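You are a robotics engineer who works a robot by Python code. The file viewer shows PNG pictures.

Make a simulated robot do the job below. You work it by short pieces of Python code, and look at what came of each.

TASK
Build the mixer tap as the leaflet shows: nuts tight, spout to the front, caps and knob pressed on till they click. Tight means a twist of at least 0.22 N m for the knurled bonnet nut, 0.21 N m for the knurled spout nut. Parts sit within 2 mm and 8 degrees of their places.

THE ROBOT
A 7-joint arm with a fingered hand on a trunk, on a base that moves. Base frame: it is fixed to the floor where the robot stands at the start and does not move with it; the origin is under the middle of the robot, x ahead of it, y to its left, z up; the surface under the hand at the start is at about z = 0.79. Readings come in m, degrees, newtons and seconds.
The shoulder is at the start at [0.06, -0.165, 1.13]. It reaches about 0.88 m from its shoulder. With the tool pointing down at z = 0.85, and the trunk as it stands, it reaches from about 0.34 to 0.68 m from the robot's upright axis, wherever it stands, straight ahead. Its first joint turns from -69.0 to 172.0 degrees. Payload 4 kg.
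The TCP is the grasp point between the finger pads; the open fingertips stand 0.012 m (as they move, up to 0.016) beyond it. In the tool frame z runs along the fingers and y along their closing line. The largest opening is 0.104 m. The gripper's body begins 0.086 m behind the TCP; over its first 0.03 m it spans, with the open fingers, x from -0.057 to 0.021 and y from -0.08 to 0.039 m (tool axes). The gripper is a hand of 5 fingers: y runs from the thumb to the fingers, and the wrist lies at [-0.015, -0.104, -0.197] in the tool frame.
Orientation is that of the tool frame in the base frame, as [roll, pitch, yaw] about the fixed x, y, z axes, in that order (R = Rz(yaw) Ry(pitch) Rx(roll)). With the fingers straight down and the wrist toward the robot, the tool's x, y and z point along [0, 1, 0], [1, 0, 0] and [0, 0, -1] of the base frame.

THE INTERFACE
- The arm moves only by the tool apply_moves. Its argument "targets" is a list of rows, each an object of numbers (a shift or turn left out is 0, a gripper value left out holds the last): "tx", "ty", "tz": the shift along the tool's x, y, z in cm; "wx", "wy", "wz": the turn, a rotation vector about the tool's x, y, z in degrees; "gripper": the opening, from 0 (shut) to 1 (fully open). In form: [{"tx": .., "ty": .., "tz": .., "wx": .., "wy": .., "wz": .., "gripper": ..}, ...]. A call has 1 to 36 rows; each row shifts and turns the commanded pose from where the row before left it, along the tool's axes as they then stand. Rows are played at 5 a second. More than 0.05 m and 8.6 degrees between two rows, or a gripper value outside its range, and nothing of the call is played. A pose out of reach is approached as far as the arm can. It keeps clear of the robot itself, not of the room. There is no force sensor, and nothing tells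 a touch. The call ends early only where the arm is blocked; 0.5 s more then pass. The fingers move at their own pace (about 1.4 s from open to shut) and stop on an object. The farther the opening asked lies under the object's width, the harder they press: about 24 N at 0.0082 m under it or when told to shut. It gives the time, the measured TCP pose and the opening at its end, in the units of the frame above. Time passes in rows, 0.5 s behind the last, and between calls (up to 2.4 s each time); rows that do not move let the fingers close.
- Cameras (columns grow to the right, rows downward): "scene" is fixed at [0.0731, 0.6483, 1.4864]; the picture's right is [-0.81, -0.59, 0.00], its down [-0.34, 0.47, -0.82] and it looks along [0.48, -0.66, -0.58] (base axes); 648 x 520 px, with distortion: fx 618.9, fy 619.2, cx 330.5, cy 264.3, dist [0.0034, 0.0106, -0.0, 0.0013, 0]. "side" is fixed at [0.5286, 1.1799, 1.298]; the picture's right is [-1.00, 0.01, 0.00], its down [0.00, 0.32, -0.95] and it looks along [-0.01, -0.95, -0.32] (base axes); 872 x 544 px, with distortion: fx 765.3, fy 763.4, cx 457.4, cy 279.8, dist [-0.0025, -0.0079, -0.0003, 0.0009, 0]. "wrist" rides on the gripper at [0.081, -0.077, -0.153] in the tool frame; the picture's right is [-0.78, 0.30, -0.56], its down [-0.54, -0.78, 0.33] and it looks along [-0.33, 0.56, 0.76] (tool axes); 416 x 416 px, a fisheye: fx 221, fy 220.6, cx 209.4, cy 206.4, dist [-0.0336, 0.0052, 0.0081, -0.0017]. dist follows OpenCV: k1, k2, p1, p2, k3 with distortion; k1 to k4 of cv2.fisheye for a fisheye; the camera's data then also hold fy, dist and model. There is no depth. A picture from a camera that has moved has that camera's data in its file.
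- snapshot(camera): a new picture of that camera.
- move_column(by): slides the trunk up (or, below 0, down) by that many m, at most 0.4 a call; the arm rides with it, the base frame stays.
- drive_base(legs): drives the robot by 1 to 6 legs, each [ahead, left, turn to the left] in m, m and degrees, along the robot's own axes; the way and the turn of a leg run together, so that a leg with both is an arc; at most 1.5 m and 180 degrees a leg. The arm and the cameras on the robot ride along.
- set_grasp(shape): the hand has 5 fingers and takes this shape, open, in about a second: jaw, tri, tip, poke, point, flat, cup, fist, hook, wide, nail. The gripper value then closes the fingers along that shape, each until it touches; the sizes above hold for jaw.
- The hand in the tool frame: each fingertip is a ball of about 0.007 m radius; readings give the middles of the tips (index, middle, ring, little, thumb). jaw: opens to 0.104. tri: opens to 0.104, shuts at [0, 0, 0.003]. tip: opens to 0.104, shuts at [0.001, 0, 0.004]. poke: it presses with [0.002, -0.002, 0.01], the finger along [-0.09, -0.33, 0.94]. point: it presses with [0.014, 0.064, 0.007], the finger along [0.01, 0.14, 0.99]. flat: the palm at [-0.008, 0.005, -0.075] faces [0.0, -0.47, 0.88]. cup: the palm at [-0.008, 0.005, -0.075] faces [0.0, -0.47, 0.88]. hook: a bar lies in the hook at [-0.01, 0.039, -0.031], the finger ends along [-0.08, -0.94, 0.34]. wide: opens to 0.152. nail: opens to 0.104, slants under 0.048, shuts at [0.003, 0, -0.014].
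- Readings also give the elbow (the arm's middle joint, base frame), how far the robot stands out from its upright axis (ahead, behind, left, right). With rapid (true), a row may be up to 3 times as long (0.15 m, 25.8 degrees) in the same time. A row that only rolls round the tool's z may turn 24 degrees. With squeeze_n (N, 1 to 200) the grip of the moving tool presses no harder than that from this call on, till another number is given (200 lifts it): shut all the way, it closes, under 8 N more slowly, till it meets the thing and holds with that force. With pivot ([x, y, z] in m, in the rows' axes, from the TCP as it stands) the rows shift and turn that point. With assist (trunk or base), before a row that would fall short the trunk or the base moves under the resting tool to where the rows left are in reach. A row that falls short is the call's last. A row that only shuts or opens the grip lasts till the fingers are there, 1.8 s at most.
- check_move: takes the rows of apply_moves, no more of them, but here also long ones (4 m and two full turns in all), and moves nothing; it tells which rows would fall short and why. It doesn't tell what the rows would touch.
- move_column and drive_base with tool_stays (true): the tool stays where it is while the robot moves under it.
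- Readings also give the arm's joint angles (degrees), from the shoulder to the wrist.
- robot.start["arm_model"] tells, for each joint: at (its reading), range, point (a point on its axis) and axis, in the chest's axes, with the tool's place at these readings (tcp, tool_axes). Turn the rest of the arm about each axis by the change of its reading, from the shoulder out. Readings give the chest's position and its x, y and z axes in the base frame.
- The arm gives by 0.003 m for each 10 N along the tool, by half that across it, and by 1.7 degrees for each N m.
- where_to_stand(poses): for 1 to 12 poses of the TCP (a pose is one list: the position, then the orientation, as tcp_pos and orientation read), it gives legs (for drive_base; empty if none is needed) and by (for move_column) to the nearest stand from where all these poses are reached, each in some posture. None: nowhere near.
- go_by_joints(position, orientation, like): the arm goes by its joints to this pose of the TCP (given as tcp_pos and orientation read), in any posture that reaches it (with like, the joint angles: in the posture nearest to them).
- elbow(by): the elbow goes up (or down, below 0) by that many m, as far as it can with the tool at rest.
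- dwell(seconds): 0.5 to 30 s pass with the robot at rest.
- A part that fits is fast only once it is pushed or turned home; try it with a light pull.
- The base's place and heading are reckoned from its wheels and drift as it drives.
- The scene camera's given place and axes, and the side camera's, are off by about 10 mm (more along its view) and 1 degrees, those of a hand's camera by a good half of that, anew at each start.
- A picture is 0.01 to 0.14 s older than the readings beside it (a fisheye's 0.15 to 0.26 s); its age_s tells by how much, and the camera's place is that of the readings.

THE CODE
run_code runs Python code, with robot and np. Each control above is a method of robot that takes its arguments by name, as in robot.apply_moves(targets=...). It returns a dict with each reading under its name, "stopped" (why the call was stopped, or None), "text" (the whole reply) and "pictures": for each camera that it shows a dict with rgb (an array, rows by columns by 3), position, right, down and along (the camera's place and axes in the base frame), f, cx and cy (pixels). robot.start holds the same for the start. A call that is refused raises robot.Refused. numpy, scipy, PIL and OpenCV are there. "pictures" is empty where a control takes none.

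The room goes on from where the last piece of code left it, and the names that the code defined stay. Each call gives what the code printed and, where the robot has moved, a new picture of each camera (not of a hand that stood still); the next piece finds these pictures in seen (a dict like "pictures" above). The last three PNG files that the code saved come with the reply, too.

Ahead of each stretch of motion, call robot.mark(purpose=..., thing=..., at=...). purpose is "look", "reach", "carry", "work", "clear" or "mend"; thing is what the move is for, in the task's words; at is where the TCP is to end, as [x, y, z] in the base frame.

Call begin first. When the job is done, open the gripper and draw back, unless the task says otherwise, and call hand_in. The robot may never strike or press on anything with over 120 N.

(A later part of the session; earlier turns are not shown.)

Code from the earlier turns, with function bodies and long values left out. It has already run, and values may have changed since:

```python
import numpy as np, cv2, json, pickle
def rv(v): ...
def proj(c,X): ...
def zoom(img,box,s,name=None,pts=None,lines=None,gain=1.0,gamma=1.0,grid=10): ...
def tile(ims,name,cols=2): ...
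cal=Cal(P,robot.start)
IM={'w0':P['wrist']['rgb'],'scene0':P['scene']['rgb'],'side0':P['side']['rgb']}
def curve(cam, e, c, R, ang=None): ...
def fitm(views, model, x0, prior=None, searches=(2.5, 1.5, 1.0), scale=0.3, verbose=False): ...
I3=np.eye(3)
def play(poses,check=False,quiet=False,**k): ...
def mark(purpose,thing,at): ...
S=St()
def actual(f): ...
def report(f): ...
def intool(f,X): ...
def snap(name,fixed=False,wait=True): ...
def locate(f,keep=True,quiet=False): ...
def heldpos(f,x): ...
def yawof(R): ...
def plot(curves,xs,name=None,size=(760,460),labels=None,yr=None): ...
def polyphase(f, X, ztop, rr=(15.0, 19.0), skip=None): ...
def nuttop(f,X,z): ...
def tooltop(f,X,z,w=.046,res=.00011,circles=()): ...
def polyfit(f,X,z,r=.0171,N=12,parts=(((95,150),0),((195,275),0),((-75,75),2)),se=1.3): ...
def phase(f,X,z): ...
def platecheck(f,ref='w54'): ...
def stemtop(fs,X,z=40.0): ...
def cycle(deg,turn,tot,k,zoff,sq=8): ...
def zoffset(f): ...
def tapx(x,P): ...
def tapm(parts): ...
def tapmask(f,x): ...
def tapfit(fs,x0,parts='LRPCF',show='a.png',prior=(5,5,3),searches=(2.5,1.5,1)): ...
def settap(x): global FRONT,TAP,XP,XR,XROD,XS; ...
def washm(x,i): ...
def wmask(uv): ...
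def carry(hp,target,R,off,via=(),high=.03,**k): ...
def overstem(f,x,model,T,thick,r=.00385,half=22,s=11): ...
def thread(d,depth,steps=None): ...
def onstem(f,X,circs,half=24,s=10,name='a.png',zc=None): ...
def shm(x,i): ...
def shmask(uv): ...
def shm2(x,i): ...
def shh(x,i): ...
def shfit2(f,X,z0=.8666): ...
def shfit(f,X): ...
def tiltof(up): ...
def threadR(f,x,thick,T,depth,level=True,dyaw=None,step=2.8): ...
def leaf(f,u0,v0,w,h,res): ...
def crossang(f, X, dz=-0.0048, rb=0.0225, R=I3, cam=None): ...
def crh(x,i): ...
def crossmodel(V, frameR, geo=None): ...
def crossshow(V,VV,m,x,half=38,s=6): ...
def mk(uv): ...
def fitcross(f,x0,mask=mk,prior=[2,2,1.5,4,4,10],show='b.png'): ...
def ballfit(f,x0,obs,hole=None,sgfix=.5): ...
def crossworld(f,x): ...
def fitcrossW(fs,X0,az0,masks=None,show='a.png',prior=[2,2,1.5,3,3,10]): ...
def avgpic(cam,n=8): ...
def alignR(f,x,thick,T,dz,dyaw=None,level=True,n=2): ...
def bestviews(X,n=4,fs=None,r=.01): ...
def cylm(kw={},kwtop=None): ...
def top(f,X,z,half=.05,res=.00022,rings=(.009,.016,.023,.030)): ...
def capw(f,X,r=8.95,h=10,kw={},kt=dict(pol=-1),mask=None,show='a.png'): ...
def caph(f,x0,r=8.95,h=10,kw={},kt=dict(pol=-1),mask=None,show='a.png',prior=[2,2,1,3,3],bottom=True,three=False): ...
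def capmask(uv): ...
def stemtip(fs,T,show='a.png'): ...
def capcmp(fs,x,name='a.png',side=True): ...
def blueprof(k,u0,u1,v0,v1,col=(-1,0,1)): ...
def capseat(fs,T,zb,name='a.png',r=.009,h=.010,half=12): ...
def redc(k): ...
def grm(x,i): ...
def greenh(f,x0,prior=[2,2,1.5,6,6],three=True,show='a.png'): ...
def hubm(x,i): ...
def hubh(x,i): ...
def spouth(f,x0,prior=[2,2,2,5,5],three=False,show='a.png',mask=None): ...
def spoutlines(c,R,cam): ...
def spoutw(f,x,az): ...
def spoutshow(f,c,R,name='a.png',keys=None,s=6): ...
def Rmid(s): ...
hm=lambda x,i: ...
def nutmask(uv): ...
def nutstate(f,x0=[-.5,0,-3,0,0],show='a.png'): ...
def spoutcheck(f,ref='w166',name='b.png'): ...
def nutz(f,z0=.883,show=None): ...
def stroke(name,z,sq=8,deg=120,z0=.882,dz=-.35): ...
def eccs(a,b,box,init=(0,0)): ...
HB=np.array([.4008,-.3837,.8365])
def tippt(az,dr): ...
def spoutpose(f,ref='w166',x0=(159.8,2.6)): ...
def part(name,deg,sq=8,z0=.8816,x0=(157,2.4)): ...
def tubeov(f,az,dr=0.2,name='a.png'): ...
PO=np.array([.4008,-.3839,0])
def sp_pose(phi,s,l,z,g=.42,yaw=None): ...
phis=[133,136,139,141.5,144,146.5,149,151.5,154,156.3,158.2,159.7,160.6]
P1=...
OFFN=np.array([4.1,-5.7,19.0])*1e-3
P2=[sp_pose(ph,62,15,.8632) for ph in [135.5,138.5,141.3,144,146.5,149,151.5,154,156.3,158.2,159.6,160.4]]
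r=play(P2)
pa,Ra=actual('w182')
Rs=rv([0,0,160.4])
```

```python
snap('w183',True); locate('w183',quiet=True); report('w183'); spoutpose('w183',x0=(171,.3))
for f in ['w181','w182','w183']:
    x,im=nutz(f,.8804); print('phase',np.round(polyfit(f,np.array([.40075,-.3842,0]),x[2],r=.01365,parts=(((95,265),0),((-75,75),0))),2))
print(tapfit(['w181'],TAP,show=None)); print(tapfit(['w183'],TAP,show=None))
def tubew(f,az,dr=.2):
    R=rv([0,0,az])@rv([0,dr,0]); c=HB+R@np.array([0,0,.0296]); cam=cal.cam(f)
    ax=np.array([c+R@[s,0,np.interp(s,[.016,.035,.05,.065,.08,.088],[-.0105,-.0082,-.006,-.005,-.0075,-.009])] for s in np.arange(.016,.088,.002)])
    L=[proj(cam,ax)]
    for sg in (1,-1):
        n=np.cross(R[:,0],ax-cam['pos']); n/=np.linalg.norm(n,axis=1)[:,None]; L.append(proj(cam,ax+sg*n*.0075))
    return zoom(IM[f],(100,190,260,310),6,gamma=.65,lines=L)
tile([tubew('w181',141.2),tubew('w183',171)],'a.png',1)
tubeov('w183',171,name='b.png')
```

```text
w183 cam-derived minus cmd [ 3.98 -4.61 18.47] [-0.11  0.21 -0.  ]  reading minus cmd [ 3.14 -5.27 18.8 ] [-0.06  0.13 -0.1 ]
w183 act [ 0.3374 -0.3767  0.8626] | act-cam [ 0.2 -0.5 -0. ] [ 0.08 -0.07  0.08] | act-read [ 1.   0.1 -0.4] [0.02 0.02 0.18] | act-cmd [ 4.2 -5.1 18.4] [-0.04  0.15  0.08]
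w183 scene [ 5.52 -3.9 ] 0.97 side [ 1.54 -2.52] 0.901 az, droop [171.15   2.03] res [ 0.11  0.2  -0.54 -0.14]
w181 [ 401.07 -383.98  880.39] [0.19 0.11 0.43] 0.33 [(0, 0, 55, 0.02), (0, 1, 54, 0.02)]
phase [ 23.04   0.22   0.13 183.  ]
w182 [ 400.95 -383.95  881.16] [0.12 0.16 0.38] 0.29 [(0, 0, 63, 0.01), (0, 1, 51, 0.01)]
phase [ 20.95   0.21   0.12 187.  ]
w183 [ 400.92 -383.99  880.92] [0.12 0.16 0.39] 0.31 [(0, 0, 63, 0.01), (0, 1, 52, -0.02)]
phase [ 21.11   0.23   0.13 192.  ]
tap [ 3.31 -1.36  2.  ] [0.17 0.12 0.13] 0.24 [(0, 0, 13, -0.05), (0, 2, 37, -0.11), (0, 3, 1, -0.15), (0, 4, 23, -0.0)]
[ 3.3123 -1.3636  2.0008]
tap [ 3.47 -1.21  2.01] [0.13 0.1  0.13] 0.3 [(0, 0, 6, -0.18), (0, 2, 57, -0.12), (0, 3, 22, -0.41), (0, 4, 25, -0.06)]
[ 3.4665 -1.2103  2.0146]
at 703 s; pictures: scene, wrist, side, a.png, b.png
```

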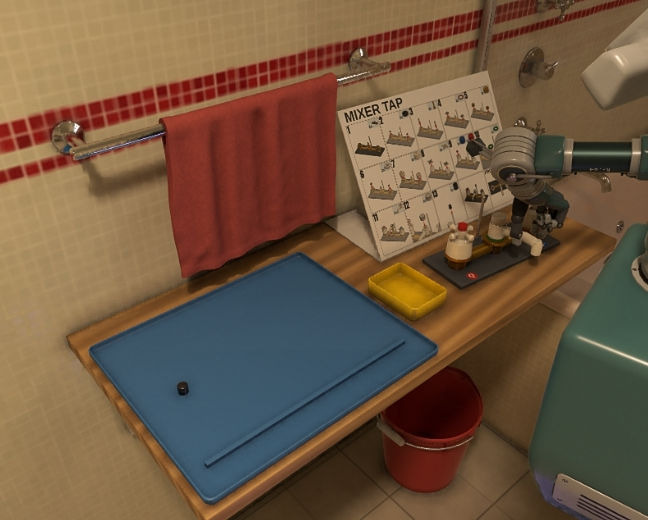

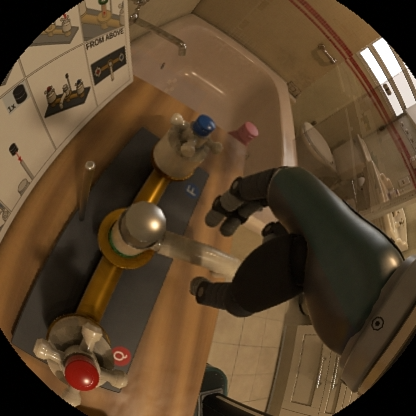

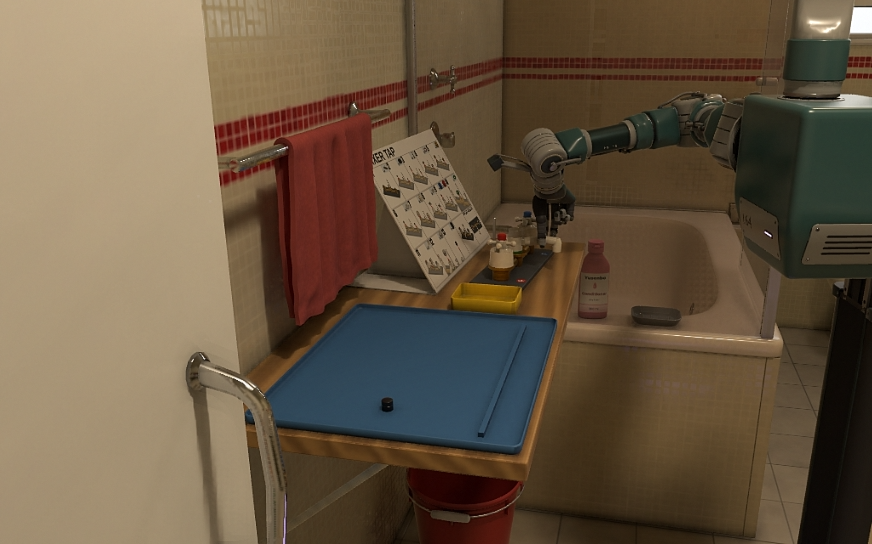

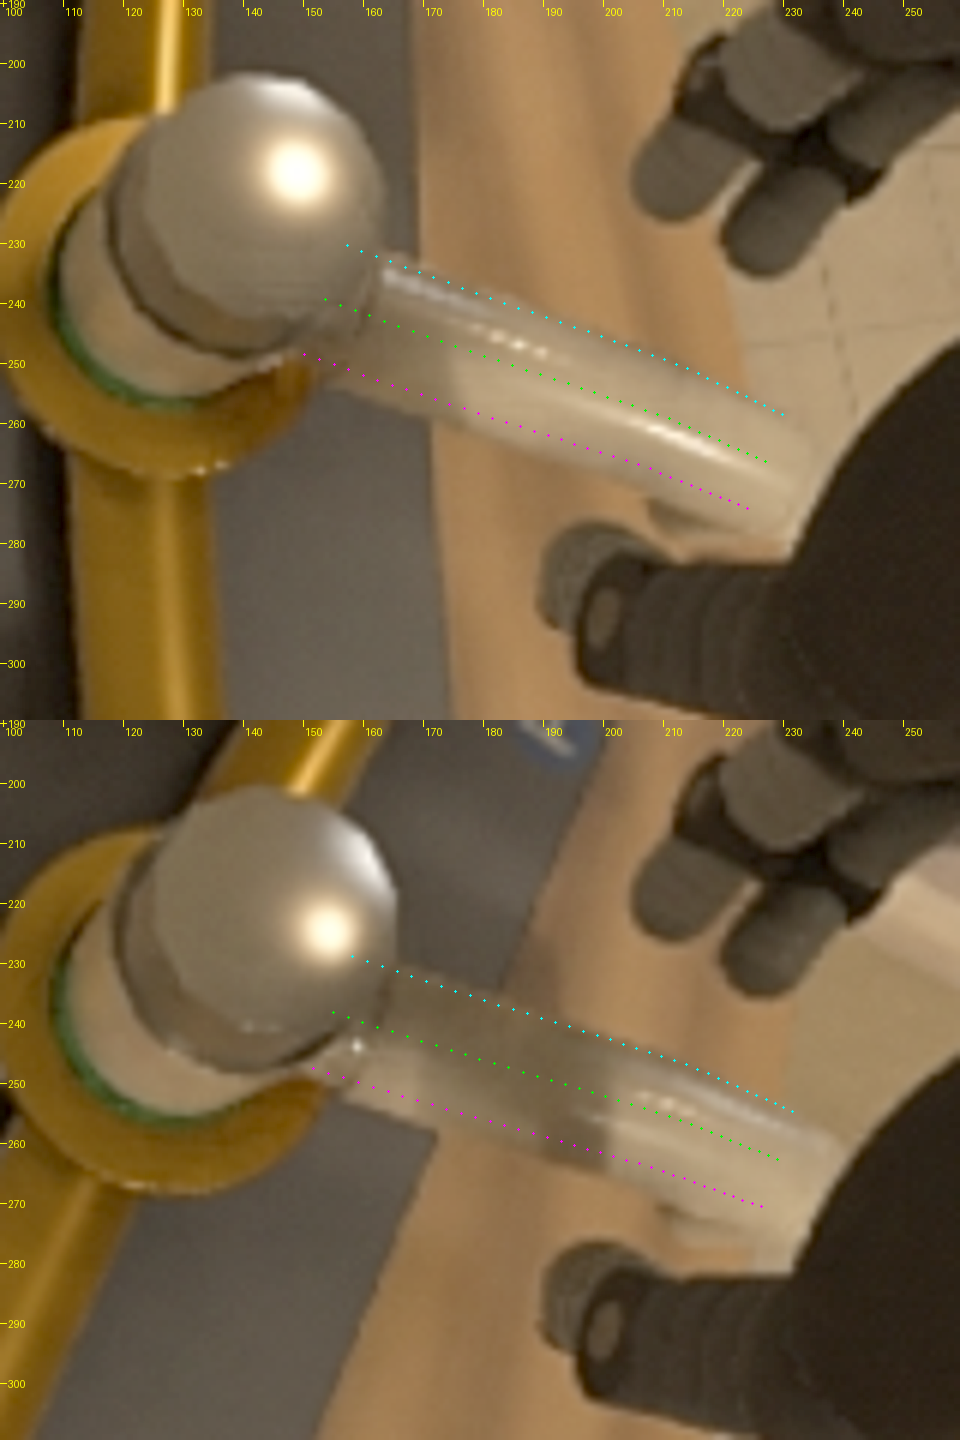

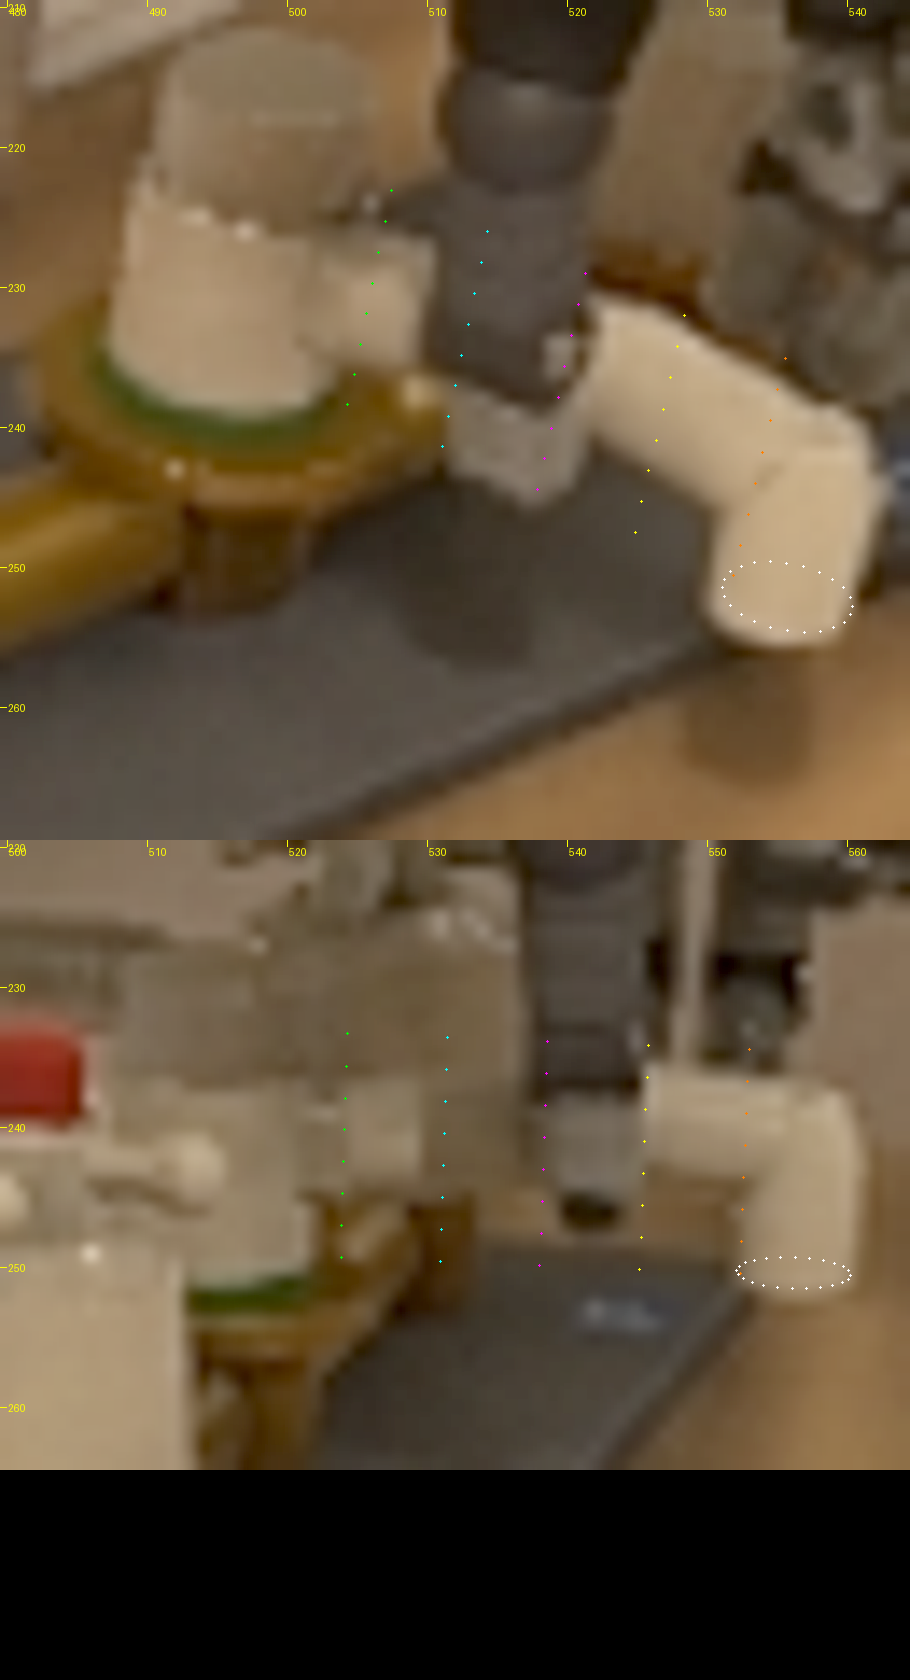

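```python
def relm(x,i):
    c=np.array([x[0],x[1],831.2])*1e-3
    return c,I3,[dict(r=x[4]*1e-3,z=0,a=(-100,100)),dict(r=.01365,z=(x[2]-831.2)*1e-3,a=(95,265)),dict(r=.01365,z=(x[2]-831.2)*1e-3,a=(-75,75),pol=0),dict(r=.016,z=(x[3]-831.2)*1e-3,a=(-60,60),pol=0)]
ims=[]
for f in ['w181','w182','w183']:
    V=[(IM[f],cal.cam(f),None)]
    x,inf=fitm(V,relm,[400.9,-384,880.6,836.5,27.0],prior=[1,1,2,2,2],searches=(2.5,1.5,1)); print(f,x.round(2),inf['sd'].round(2),round(inf['rms'],2),inf['per'])
    c,R,E=relm(x,0); L=[curve(V[0][1],e,c,R)[0] for e in E]
    ims+=[zoom(IM[f],(90,190,175,275),8,gamma=.6),zoom(IM[f],(90,190,175,275),8,gamma=.6,lines=L)]
tile(ims[:4],'a.png',2)
tile([zoom(IM['scene'+k],(483,207,513,242),16,gamma=.7) for k in ['w180','w183']]+[zoom(IM['side'+k],(502,221,532,256),16,gamma=.7) for k in ['w180','w181','w183']],'b.png',3)
```

```text
w181 [ 401.24 -383.87  880.78  838.72   25.98] [0.13 0.07 0.3  0.68 0.08] 0.32 [(0, 0, 105, 0.01), (0, 1, 56, -0.02), (0, 2, 52, -0.05), (0, 3, 40, -0.02)]
w182 [ 401.   -383.85  881.36  838.7    25.94] [0.07 0.09 0.23 0.56 0.06] 0.22 [(0, 0, 106, -0.02), (0, 1, 63, -0.01), (0, 2, 51, -0.05), (0, 3, 41, 0.03)]
w183 [ 401.01 -383.86  881.22  838.66   25.97] [0.07 0.09 0.24 0.55 0.07] 0.22 [(0, 0, 106, -0.02), (0, 1, 63, -0.01), (0, 2, 54, -0.06), (0, 3, 41, 0.0)]
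at 703 s; pictures: a.png, b.png
```

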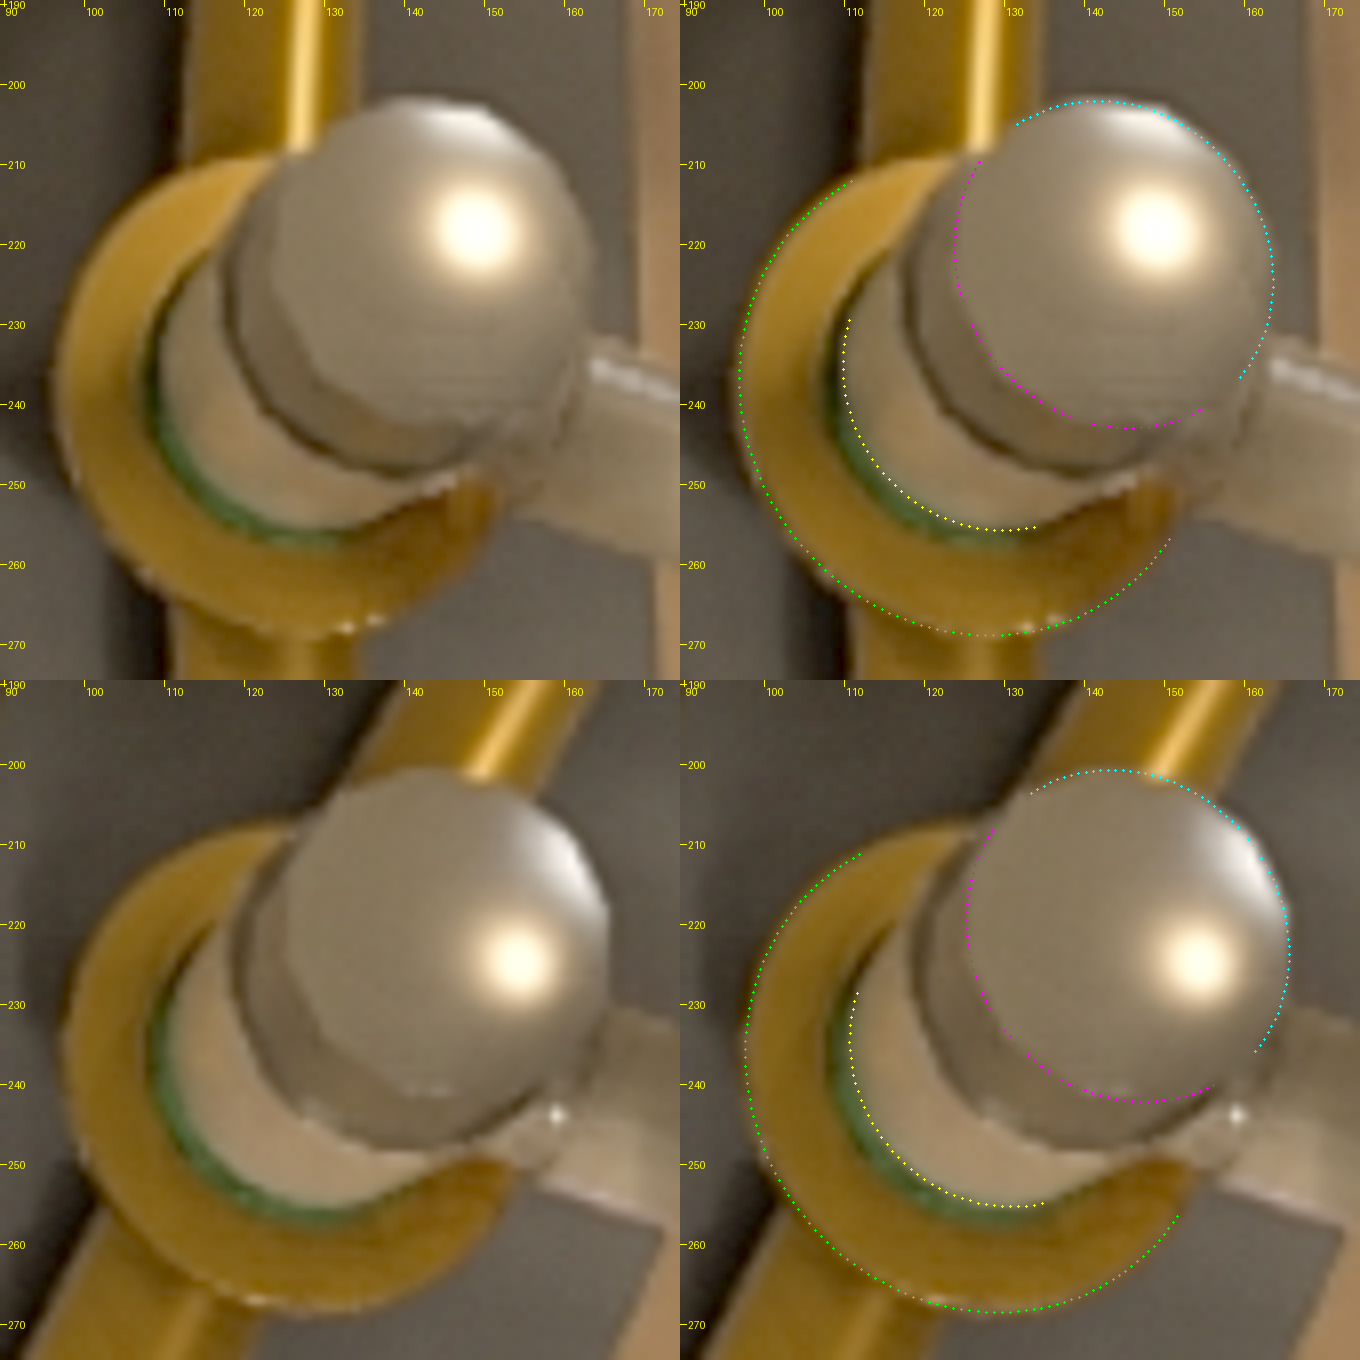

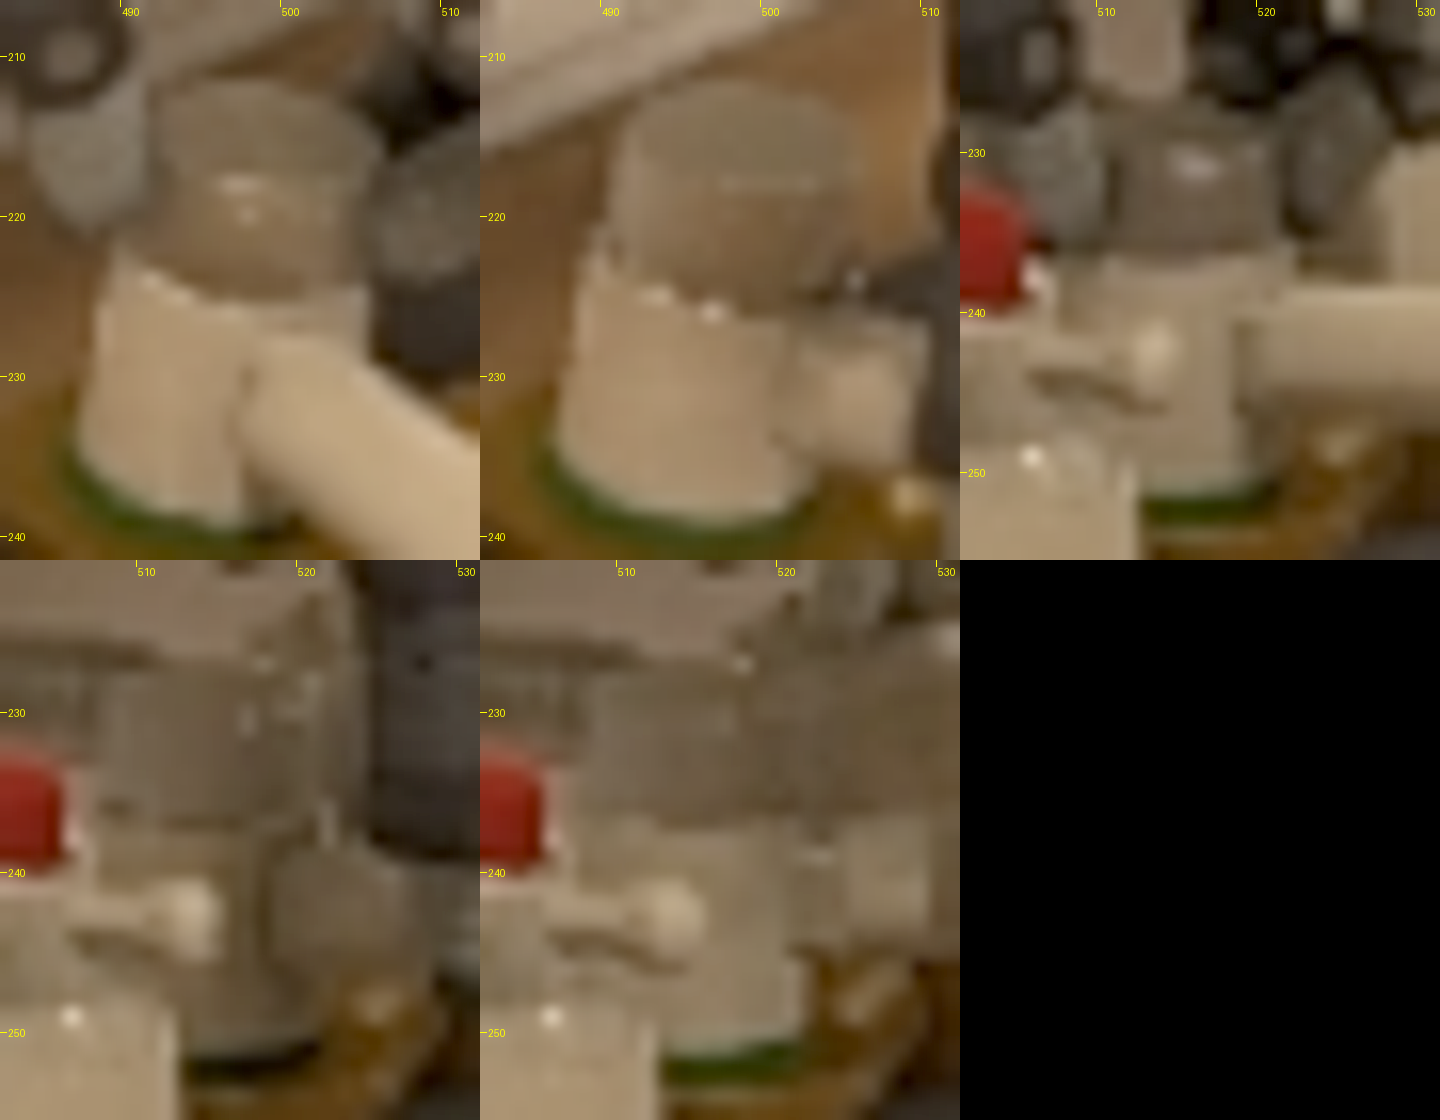

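```python
OFFN=np.array([4.2,-5.2,18.5])*1e-3; PO=np.array([.4009,-.3839,0])
print((rv([0,0,162]).T@(S.p+OFFN-PO)*1e3).round(1))
P=[sp_pose(162,62.5,l,.8630,g=g,yaw=y) for l,g,y in [(11.5,.31,-19),(9.8,.2,-18.3),(8,.2,-18),(6,.2,-18),(4,.2,-18),(2,.2,-18),(0,.2,-18),(-1.6,.2,-18),(-2.6,.2,-18)]]
mark('mend','spout',P[-1][0]+OFFN)
r=play(P,squeeze_n=5); print(r['fingertips'])
snap('w184',True); locate('w184',quiet=True); report('w184')
try: spoutpose('w184',x0=(162,1))
except Exception as e: print(e)
pa,Ra=actual('w184'); Rs=rv([0,0,162])
for t in r['fingertips']: X=pa+Ra@np.array(t); print((Rs.T@(X-PO)*1e3).round(1))
x,im=nutz('w184',.8806); print('phase',np.round(polyfit('w184',np.array([.40095,-.3839,0]),x[2],r=.01365,parts=(((95,265),0),((-75,75),0))),2))
tile([tubew('w184',162)],'a.png',1); tubeov('w184',162,name='b.png')
```

```text
[ 62.5  12.8 862.7]
9 rows t 705.5 tcp [0.341, -0.364, 0.8626] [179.6, 0.3, -18.4] err [ 2.9 -7.1 18.1] [-0.3  0.4 -0.4] w 0.0226 q [104.0, 96.7, -114.5, 115.2, -125.8, 104.3, -54.0] chest 1.1258 stop None turn [250.0, -90.0] []
[[0.0089, 0.0174, 0.0039], [-0.0088, 0.0202, 0.0043], [-0.0249, -0.0067, -0.0635], [-0.0363, -0.0073, -0.0688], [0.0008, -0.0135, 0.0014]]
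w184 cam-derived minus cmd [ 1.77 -6.89 17.97] [-0.11  0.39 -0.2 ]  reading minus cmd [ 3.04 -6.99 18.1 ] [-0.29  0.41 -0.4 ]
w184 act [ 0.3407 -0.3639  0.8626] | act-cam [ 0.8 -0.1  0.1] [ 0.08 -0.02 -0.04] | act-read [-0.4 -0.   0. ] [ 0.26 -0.04  0.15] | act-cmd [ 2.6 -7.  18.1] [-0.03  0.37 -0.25]
w184 scene [ 3.66 -2.69] 0.969 side [ 1.35 -1.82] 0.901 az, droop [167.02   1.9 ] res [ 0.14  0.17 -0.54 -0.11]
[ 54.6  17.1 858.7]
[ 72.4  19.8 858.4]
[ 87.9  -7.3 926.2]
[ 99.3  -8.  931.6]
[ 62.6 -13.9 861.2]
w184 [ 401.38 -383.62  881.8 ] [0.14 0.21 0.4 ] 0.3 [(0, 0, 61, 0.0), (0, 1, 54, 0.08)]
phase [ 18.34   0.18   0.15 189.  ]
at 706 s; pictures: scene, wrist, side, a.png, b.png
```

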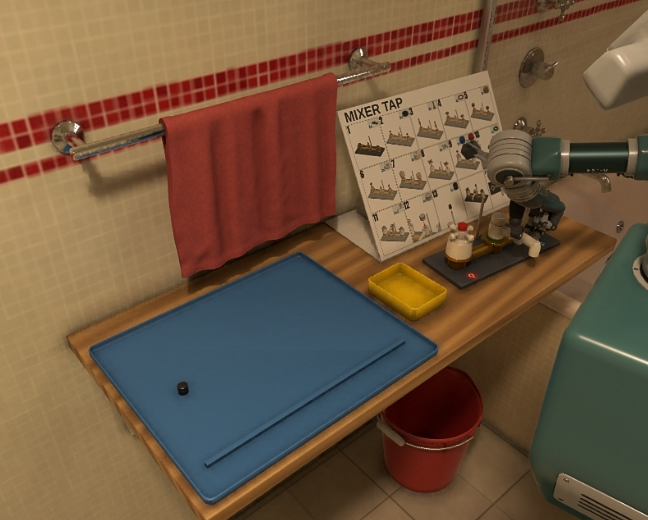

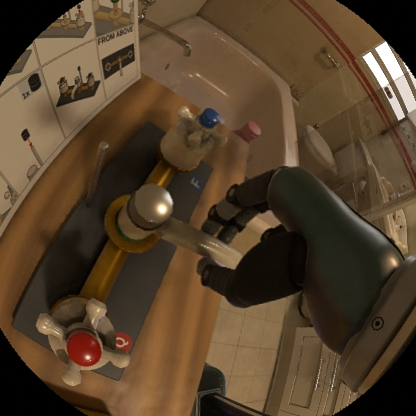

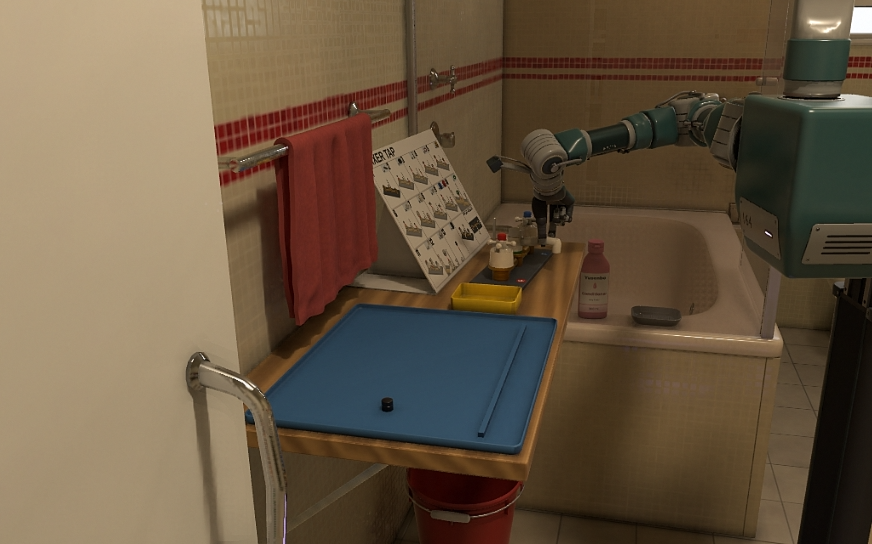

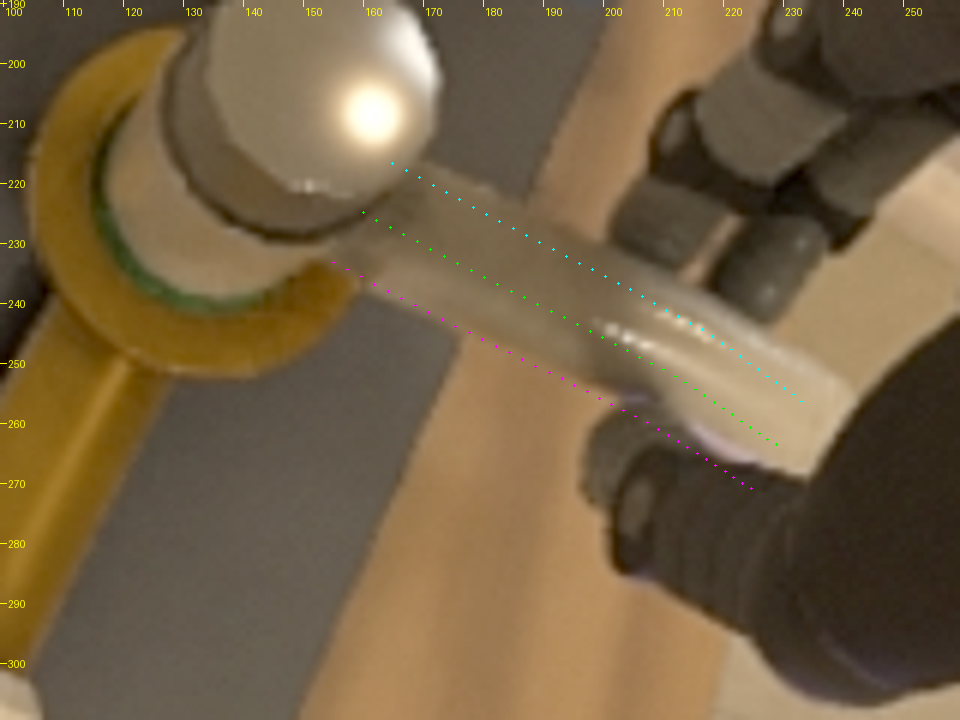

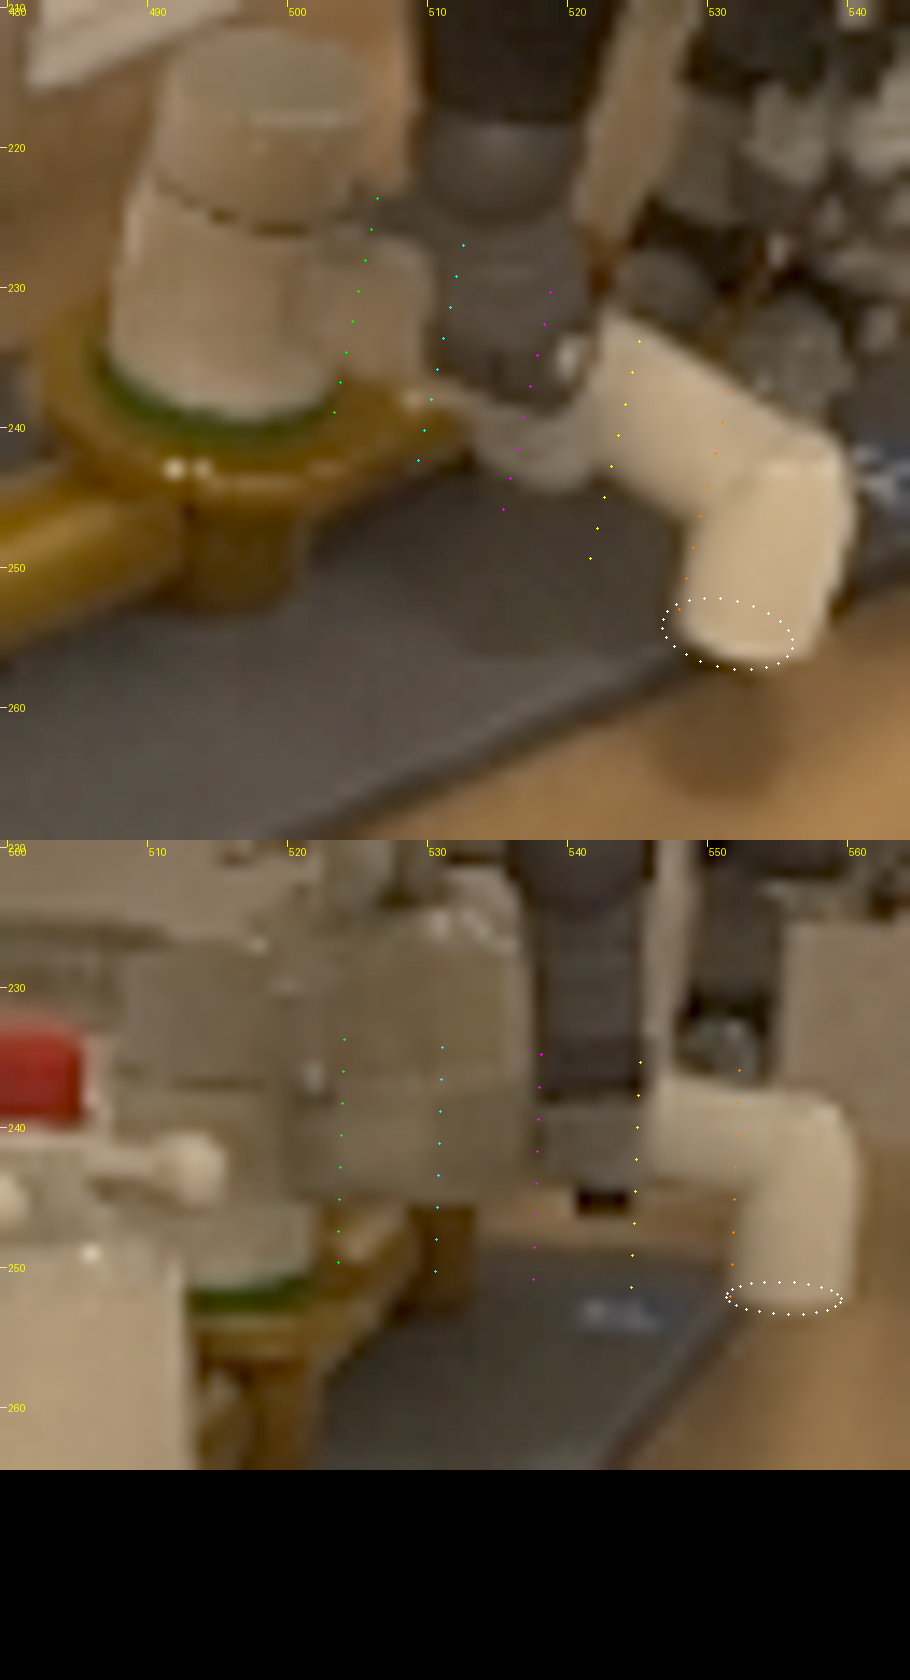

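```python
P=[sp_pose(ph,62.5,-2.6,.8630,g=.2) for ph in [161,159.8,158.6,157.9]]
r=play(P,squeeze_n=8); print(r['fingertips'])
snap('w185',True); locate('w185',quiet=True); report('w185')
try: spoutpose('w185',x0=(162,1))
except Exception as e: print(e)
pa,Ra=actual('w185'); Rs=rv([0,0,161])
for t in r['fingertips']: X=pa+Ra@np.array(t); print((Rs.T@(X-PO)*1e3).round(1))
x,im=nutz('w185',.8806); print('phase',np.round(polyfit('w185',np.array([.40095,-.3839,0]),x[2],r=.01365,parts=(((95,265),0),((-75,75),0))),2))
print(tapfit(['w184'],TAP,show=None)); print(tapfit(['w185'],TAP,show=None))
tile([tubew('w185',161)],'a.png',1); tubeov('w185',161,name='b.png')
```

```text
4 rows t 707.2 tcp [0.3425, -0.3595, 0.8623] [179.8, 0.5, -22.4] err [ 2.7 -6.7 17.8] [ 0.   0.5 -0.3] w 0.0244 q [103.8, 94.8, -114.5, 114.0, -123.3, 106.1, -49.6] chest 1.1258 stop None turn [250.0, -100.0] []
[[0.0085, 0.0202, 0.0041], [-0.0082, 0.0213, 0.0039], [-0.0249, -0.0071, -0.0597], [-0.0359, -0.0081, -0.0641], [0.0008, -0.0153, 0.0018]]
w185 cam-derived minus cmd [ 2.88 -7.69 18.47] [-0.14  0.42 -0.19]  reading minus cmd [ 3.33 -7.22 17.7 ] [-0.13  0.48 -0.3 ]
w185 act [ 0.3427 -0.3593  0.8631] | act-cam [0.  1.1 0.1] [0.17 0.01 0.04] | act-read [-0.4  0.7  0.9] [ 0.17 -0.05  0.15] | act-cmd [ 2.9 -6.5 18.6] [ 0.04  0.44 -0.15]
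w185 scene [ 1.66 -1.51] 0.968 side [ 0.7  -1.17] 0.901 az, droop [162.9    1.77] res [ 0.1   0.07 -0.3  -0.03]
[ 55.7  16.4 859. ]
[ 72.5  16.5 859.3]
[ 87.1 -12.9 923. ]
[ 97.9 -14.5 927.4]
[ 61.4 -19.5 861.3]
w185 [ 401.08 -383.76  881.31] [0.15 0.21 0.43] 0.29 [(0, 0, 60, 0.06), (0, 1, 51, 0.04)]
phase [ 16.64   0.17   0.19 187.  ]
tap [ 3.58 -1.22  2.12] [0.1  0.12 0.15] 0.32 [(0, 0, 4, -0.13), (0, 1, 6, 0.02), (0, 2, 53, -0.1), (0, 3, 12, -0.32), (0, 4, 26, -0.1)]
[ 3.5766 -1.2239  2.1212]
tap [ 3.59 -1.12  2.14] [0.11 0.09 0.12] 0.35 [(0, 0, 7, -0.15), (0, 1, 2, 0.24), (0, 2, 70, -0.24), (0, 3, 11, -0.18), (0, 4, 32, 0.23)]
[ 3.587  -1.1195  2.1368]
at 708 s; pictures: scene, wrist, side, a.png, b.png
```

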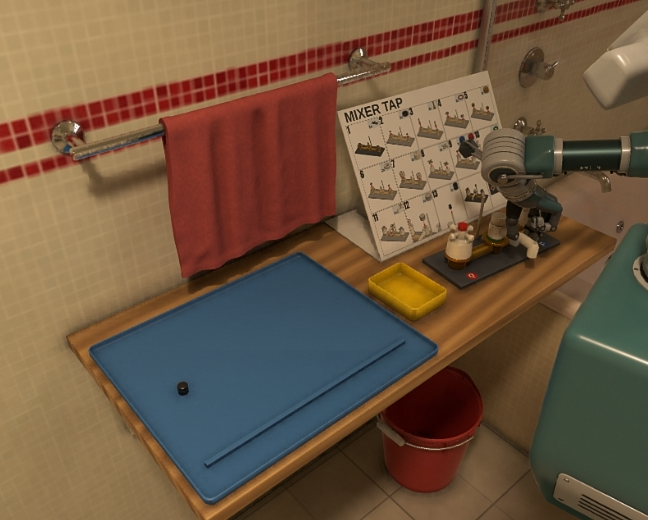

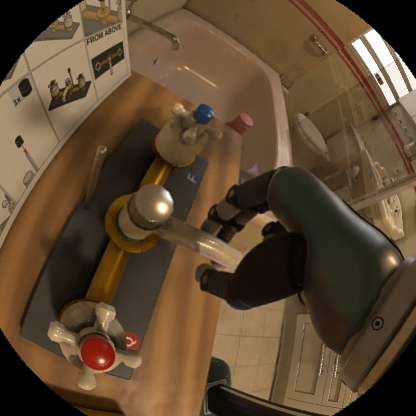

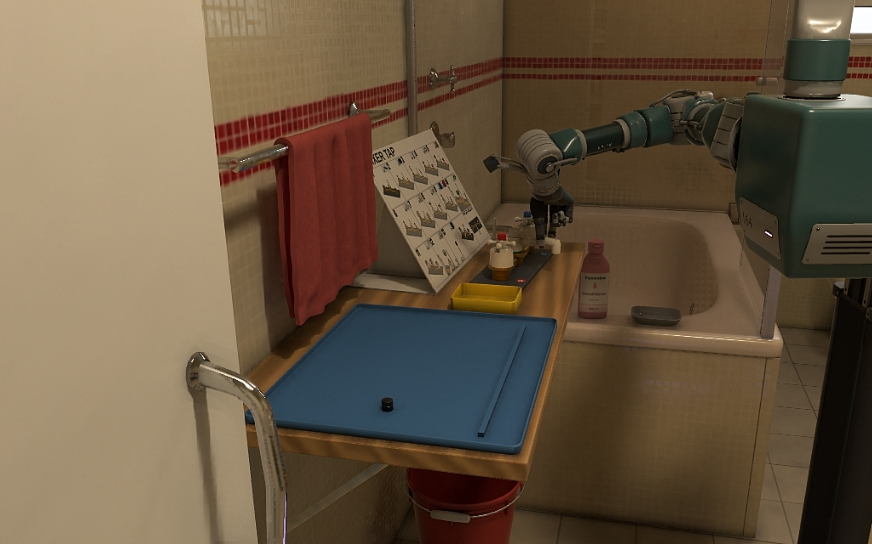

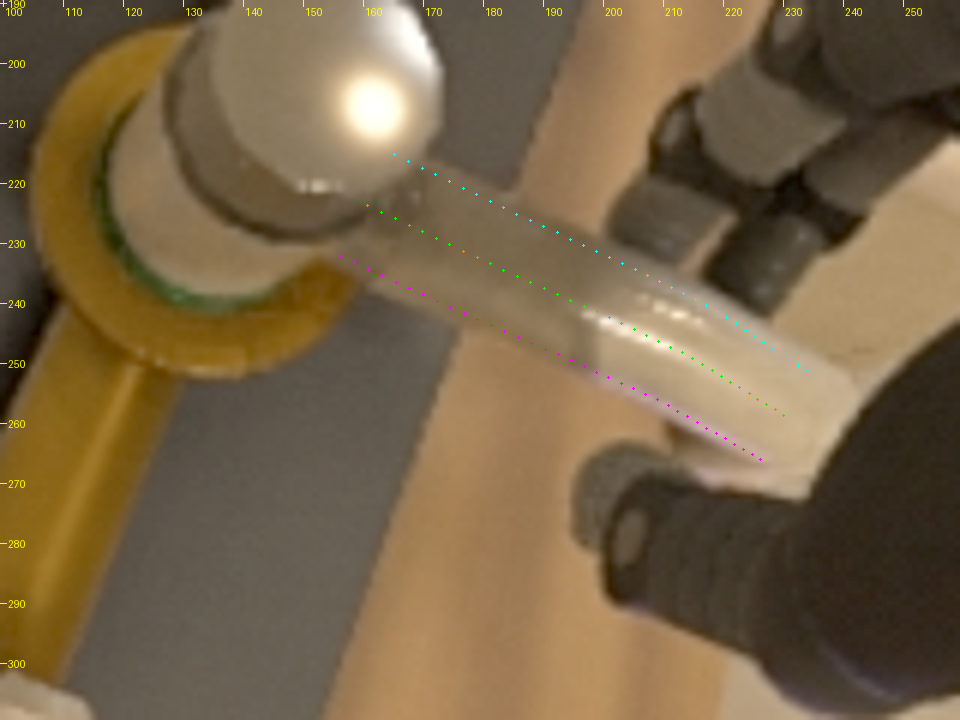

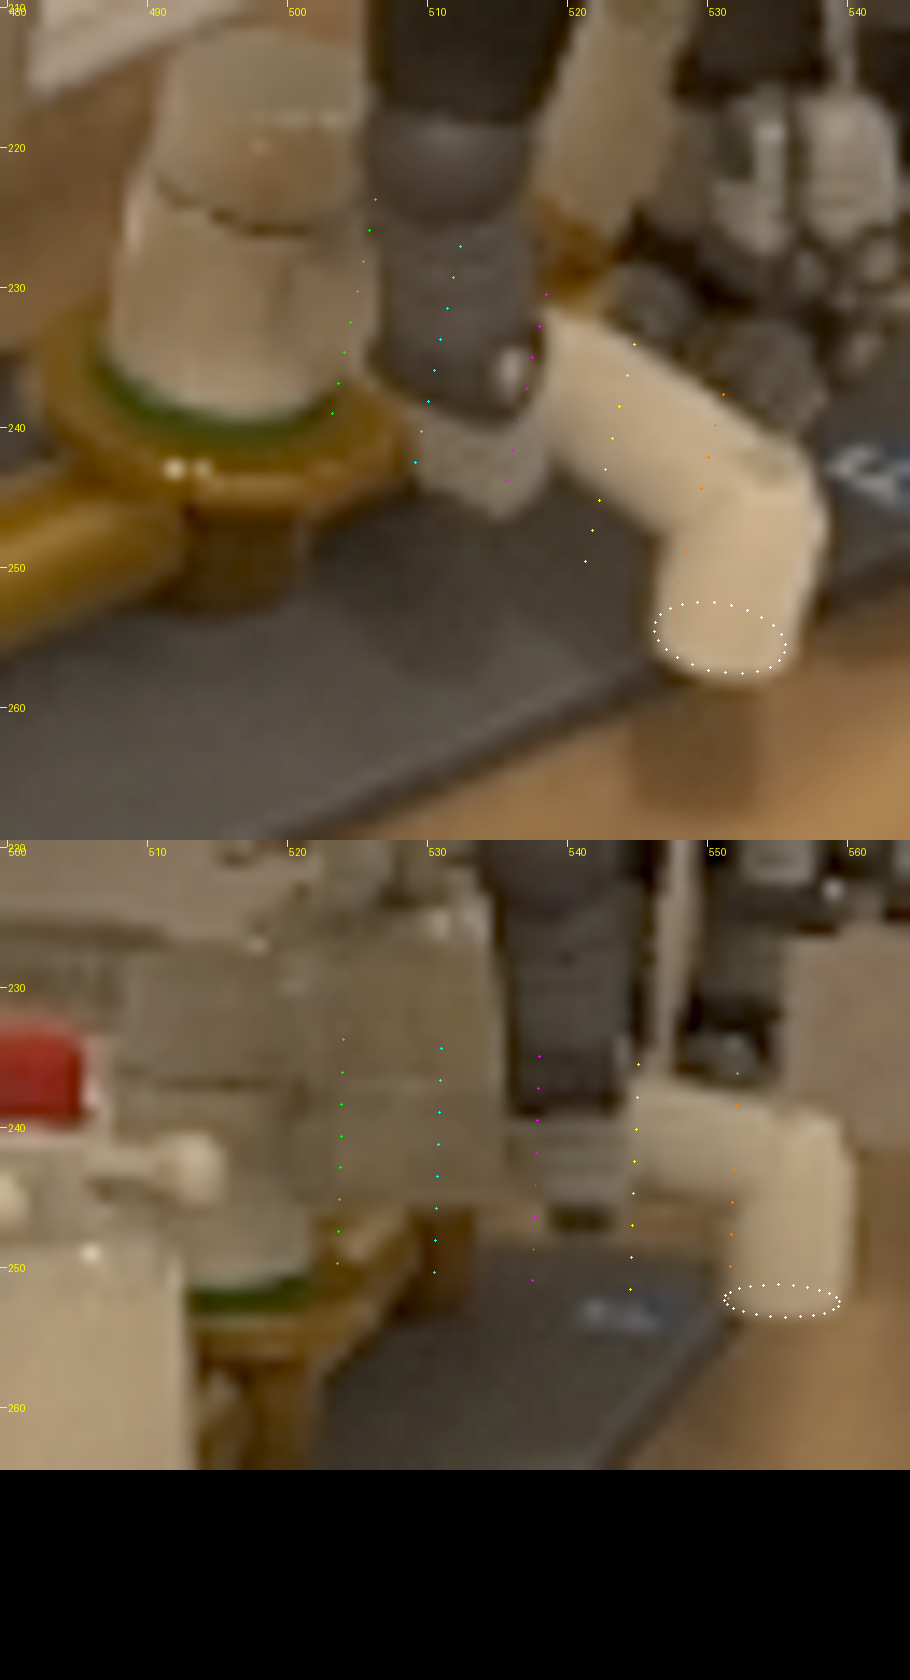

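```python
OFFN=np.array([3.8,-5.8,18.6])*1e-3; PO=np.array([.4008,-.3840,0])
print((rv([0,0,162]).T@(S.p+OFFN-PO)*1e3).round(1))
Rn=rv([0,0,10-yawof(S.R)])@S.R; pn=np.array([.4008,-.3841,.8786])-Rn@np.array([-.0012,.0006,0])-OFFN
P=[sp_pose(162,s,l,z,g=g,yaw=y) for s,l,z,g,y in [(62.3,-4,.8632,.32,-21),(60,-1,.866,.42,-19),(52,0,.8715,.42,-14),(39,0,.8765,.42,-8),(25,0,.879,.42,-2),(12.5,0,.8795,.42,3.5),(4,0,.879,.40,8)]]+[(pn,Rn,.36)]
mark('reach','spout nut',pn+OFFN)
r=play(P); print(r['fingertips'])
snap('w186',True); locate('w186',quiet=True); report('w186')
try: spoutpose('w186',x0=(162,1))
except Exception as e: print(e)
x,im=nutz('w186',.8806); print('phase',np.round(polyfit('w186',np.array([.40075,-.3842,0]),x[2],r=.01365,parts=(((95,265),0),((-75,75),0))),2))
print('nut in tool',intool('w186',x*1e-3)*1e3); tile(im,'a.png',2); spoutcheck('w186')
```

```text
[ 62.3  -6.5 863.1]
8 rows t 710.5 tcp [0.402, -0.382, 0.8777] [179.9, 0.3, 9.8] err [ 3.9 -4.5 17.7] [-0.2  0.3 -0.2] w 0.037 q [101.9, 96.4, -109.4, 110.9, -131.2, 88.0, -82.0] chest 1.1265 stop None turn [280.0, -60.0] []
[[0.0083, 0.0261, 0.0036], [-0.0094, 0.0265, 0.0035], [-0.025, -0.007, -0.0551], [-0.0357, -0.0072, -0.0621], [0.0003, -0.0269, 0.0035]]
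w186 cam-derived minus cmd [ 3.86 -5.66 17.48] [-0.15  0.29 -0.16]  reading minus cmd [ 4.12 -4.9  17.6 ] [-0.25  0.26 -0.5 ]
w186 act [ 0.4021 -0.383   0.8779] | act-cam [0.2 0.1 0.5] [ 0.11  0.01 -0.16] | act-read [-0.1 -0.6  0.3] [0.21 0.04 0.18] | act-cmd [ 4.  -5.5 17.9] [-0.04  0.3  -0.32]
w186 scene [ 3.06 -2.42] 0.959 side [ 0.86 -2.09] 0.965 az, droop [165.5    1.36] res [ 0.04 -0.05 -0.22  0.08]
w186 [ 400.74 -384.08  880.61] [0.22 0.25 0.43] 0.32 [(0, 0, 49, 0.0), (0, 1, 39, 0.02)]
phase [ 18.63   0.24   0.19 154.  ]
nut in tool [-1.5205  0.7882 -2.6704]
spout tip shift px [ 2.89 -2.28] 0.973
at 711 s; pictures: scene, wrist, side, a.png, b.png
```

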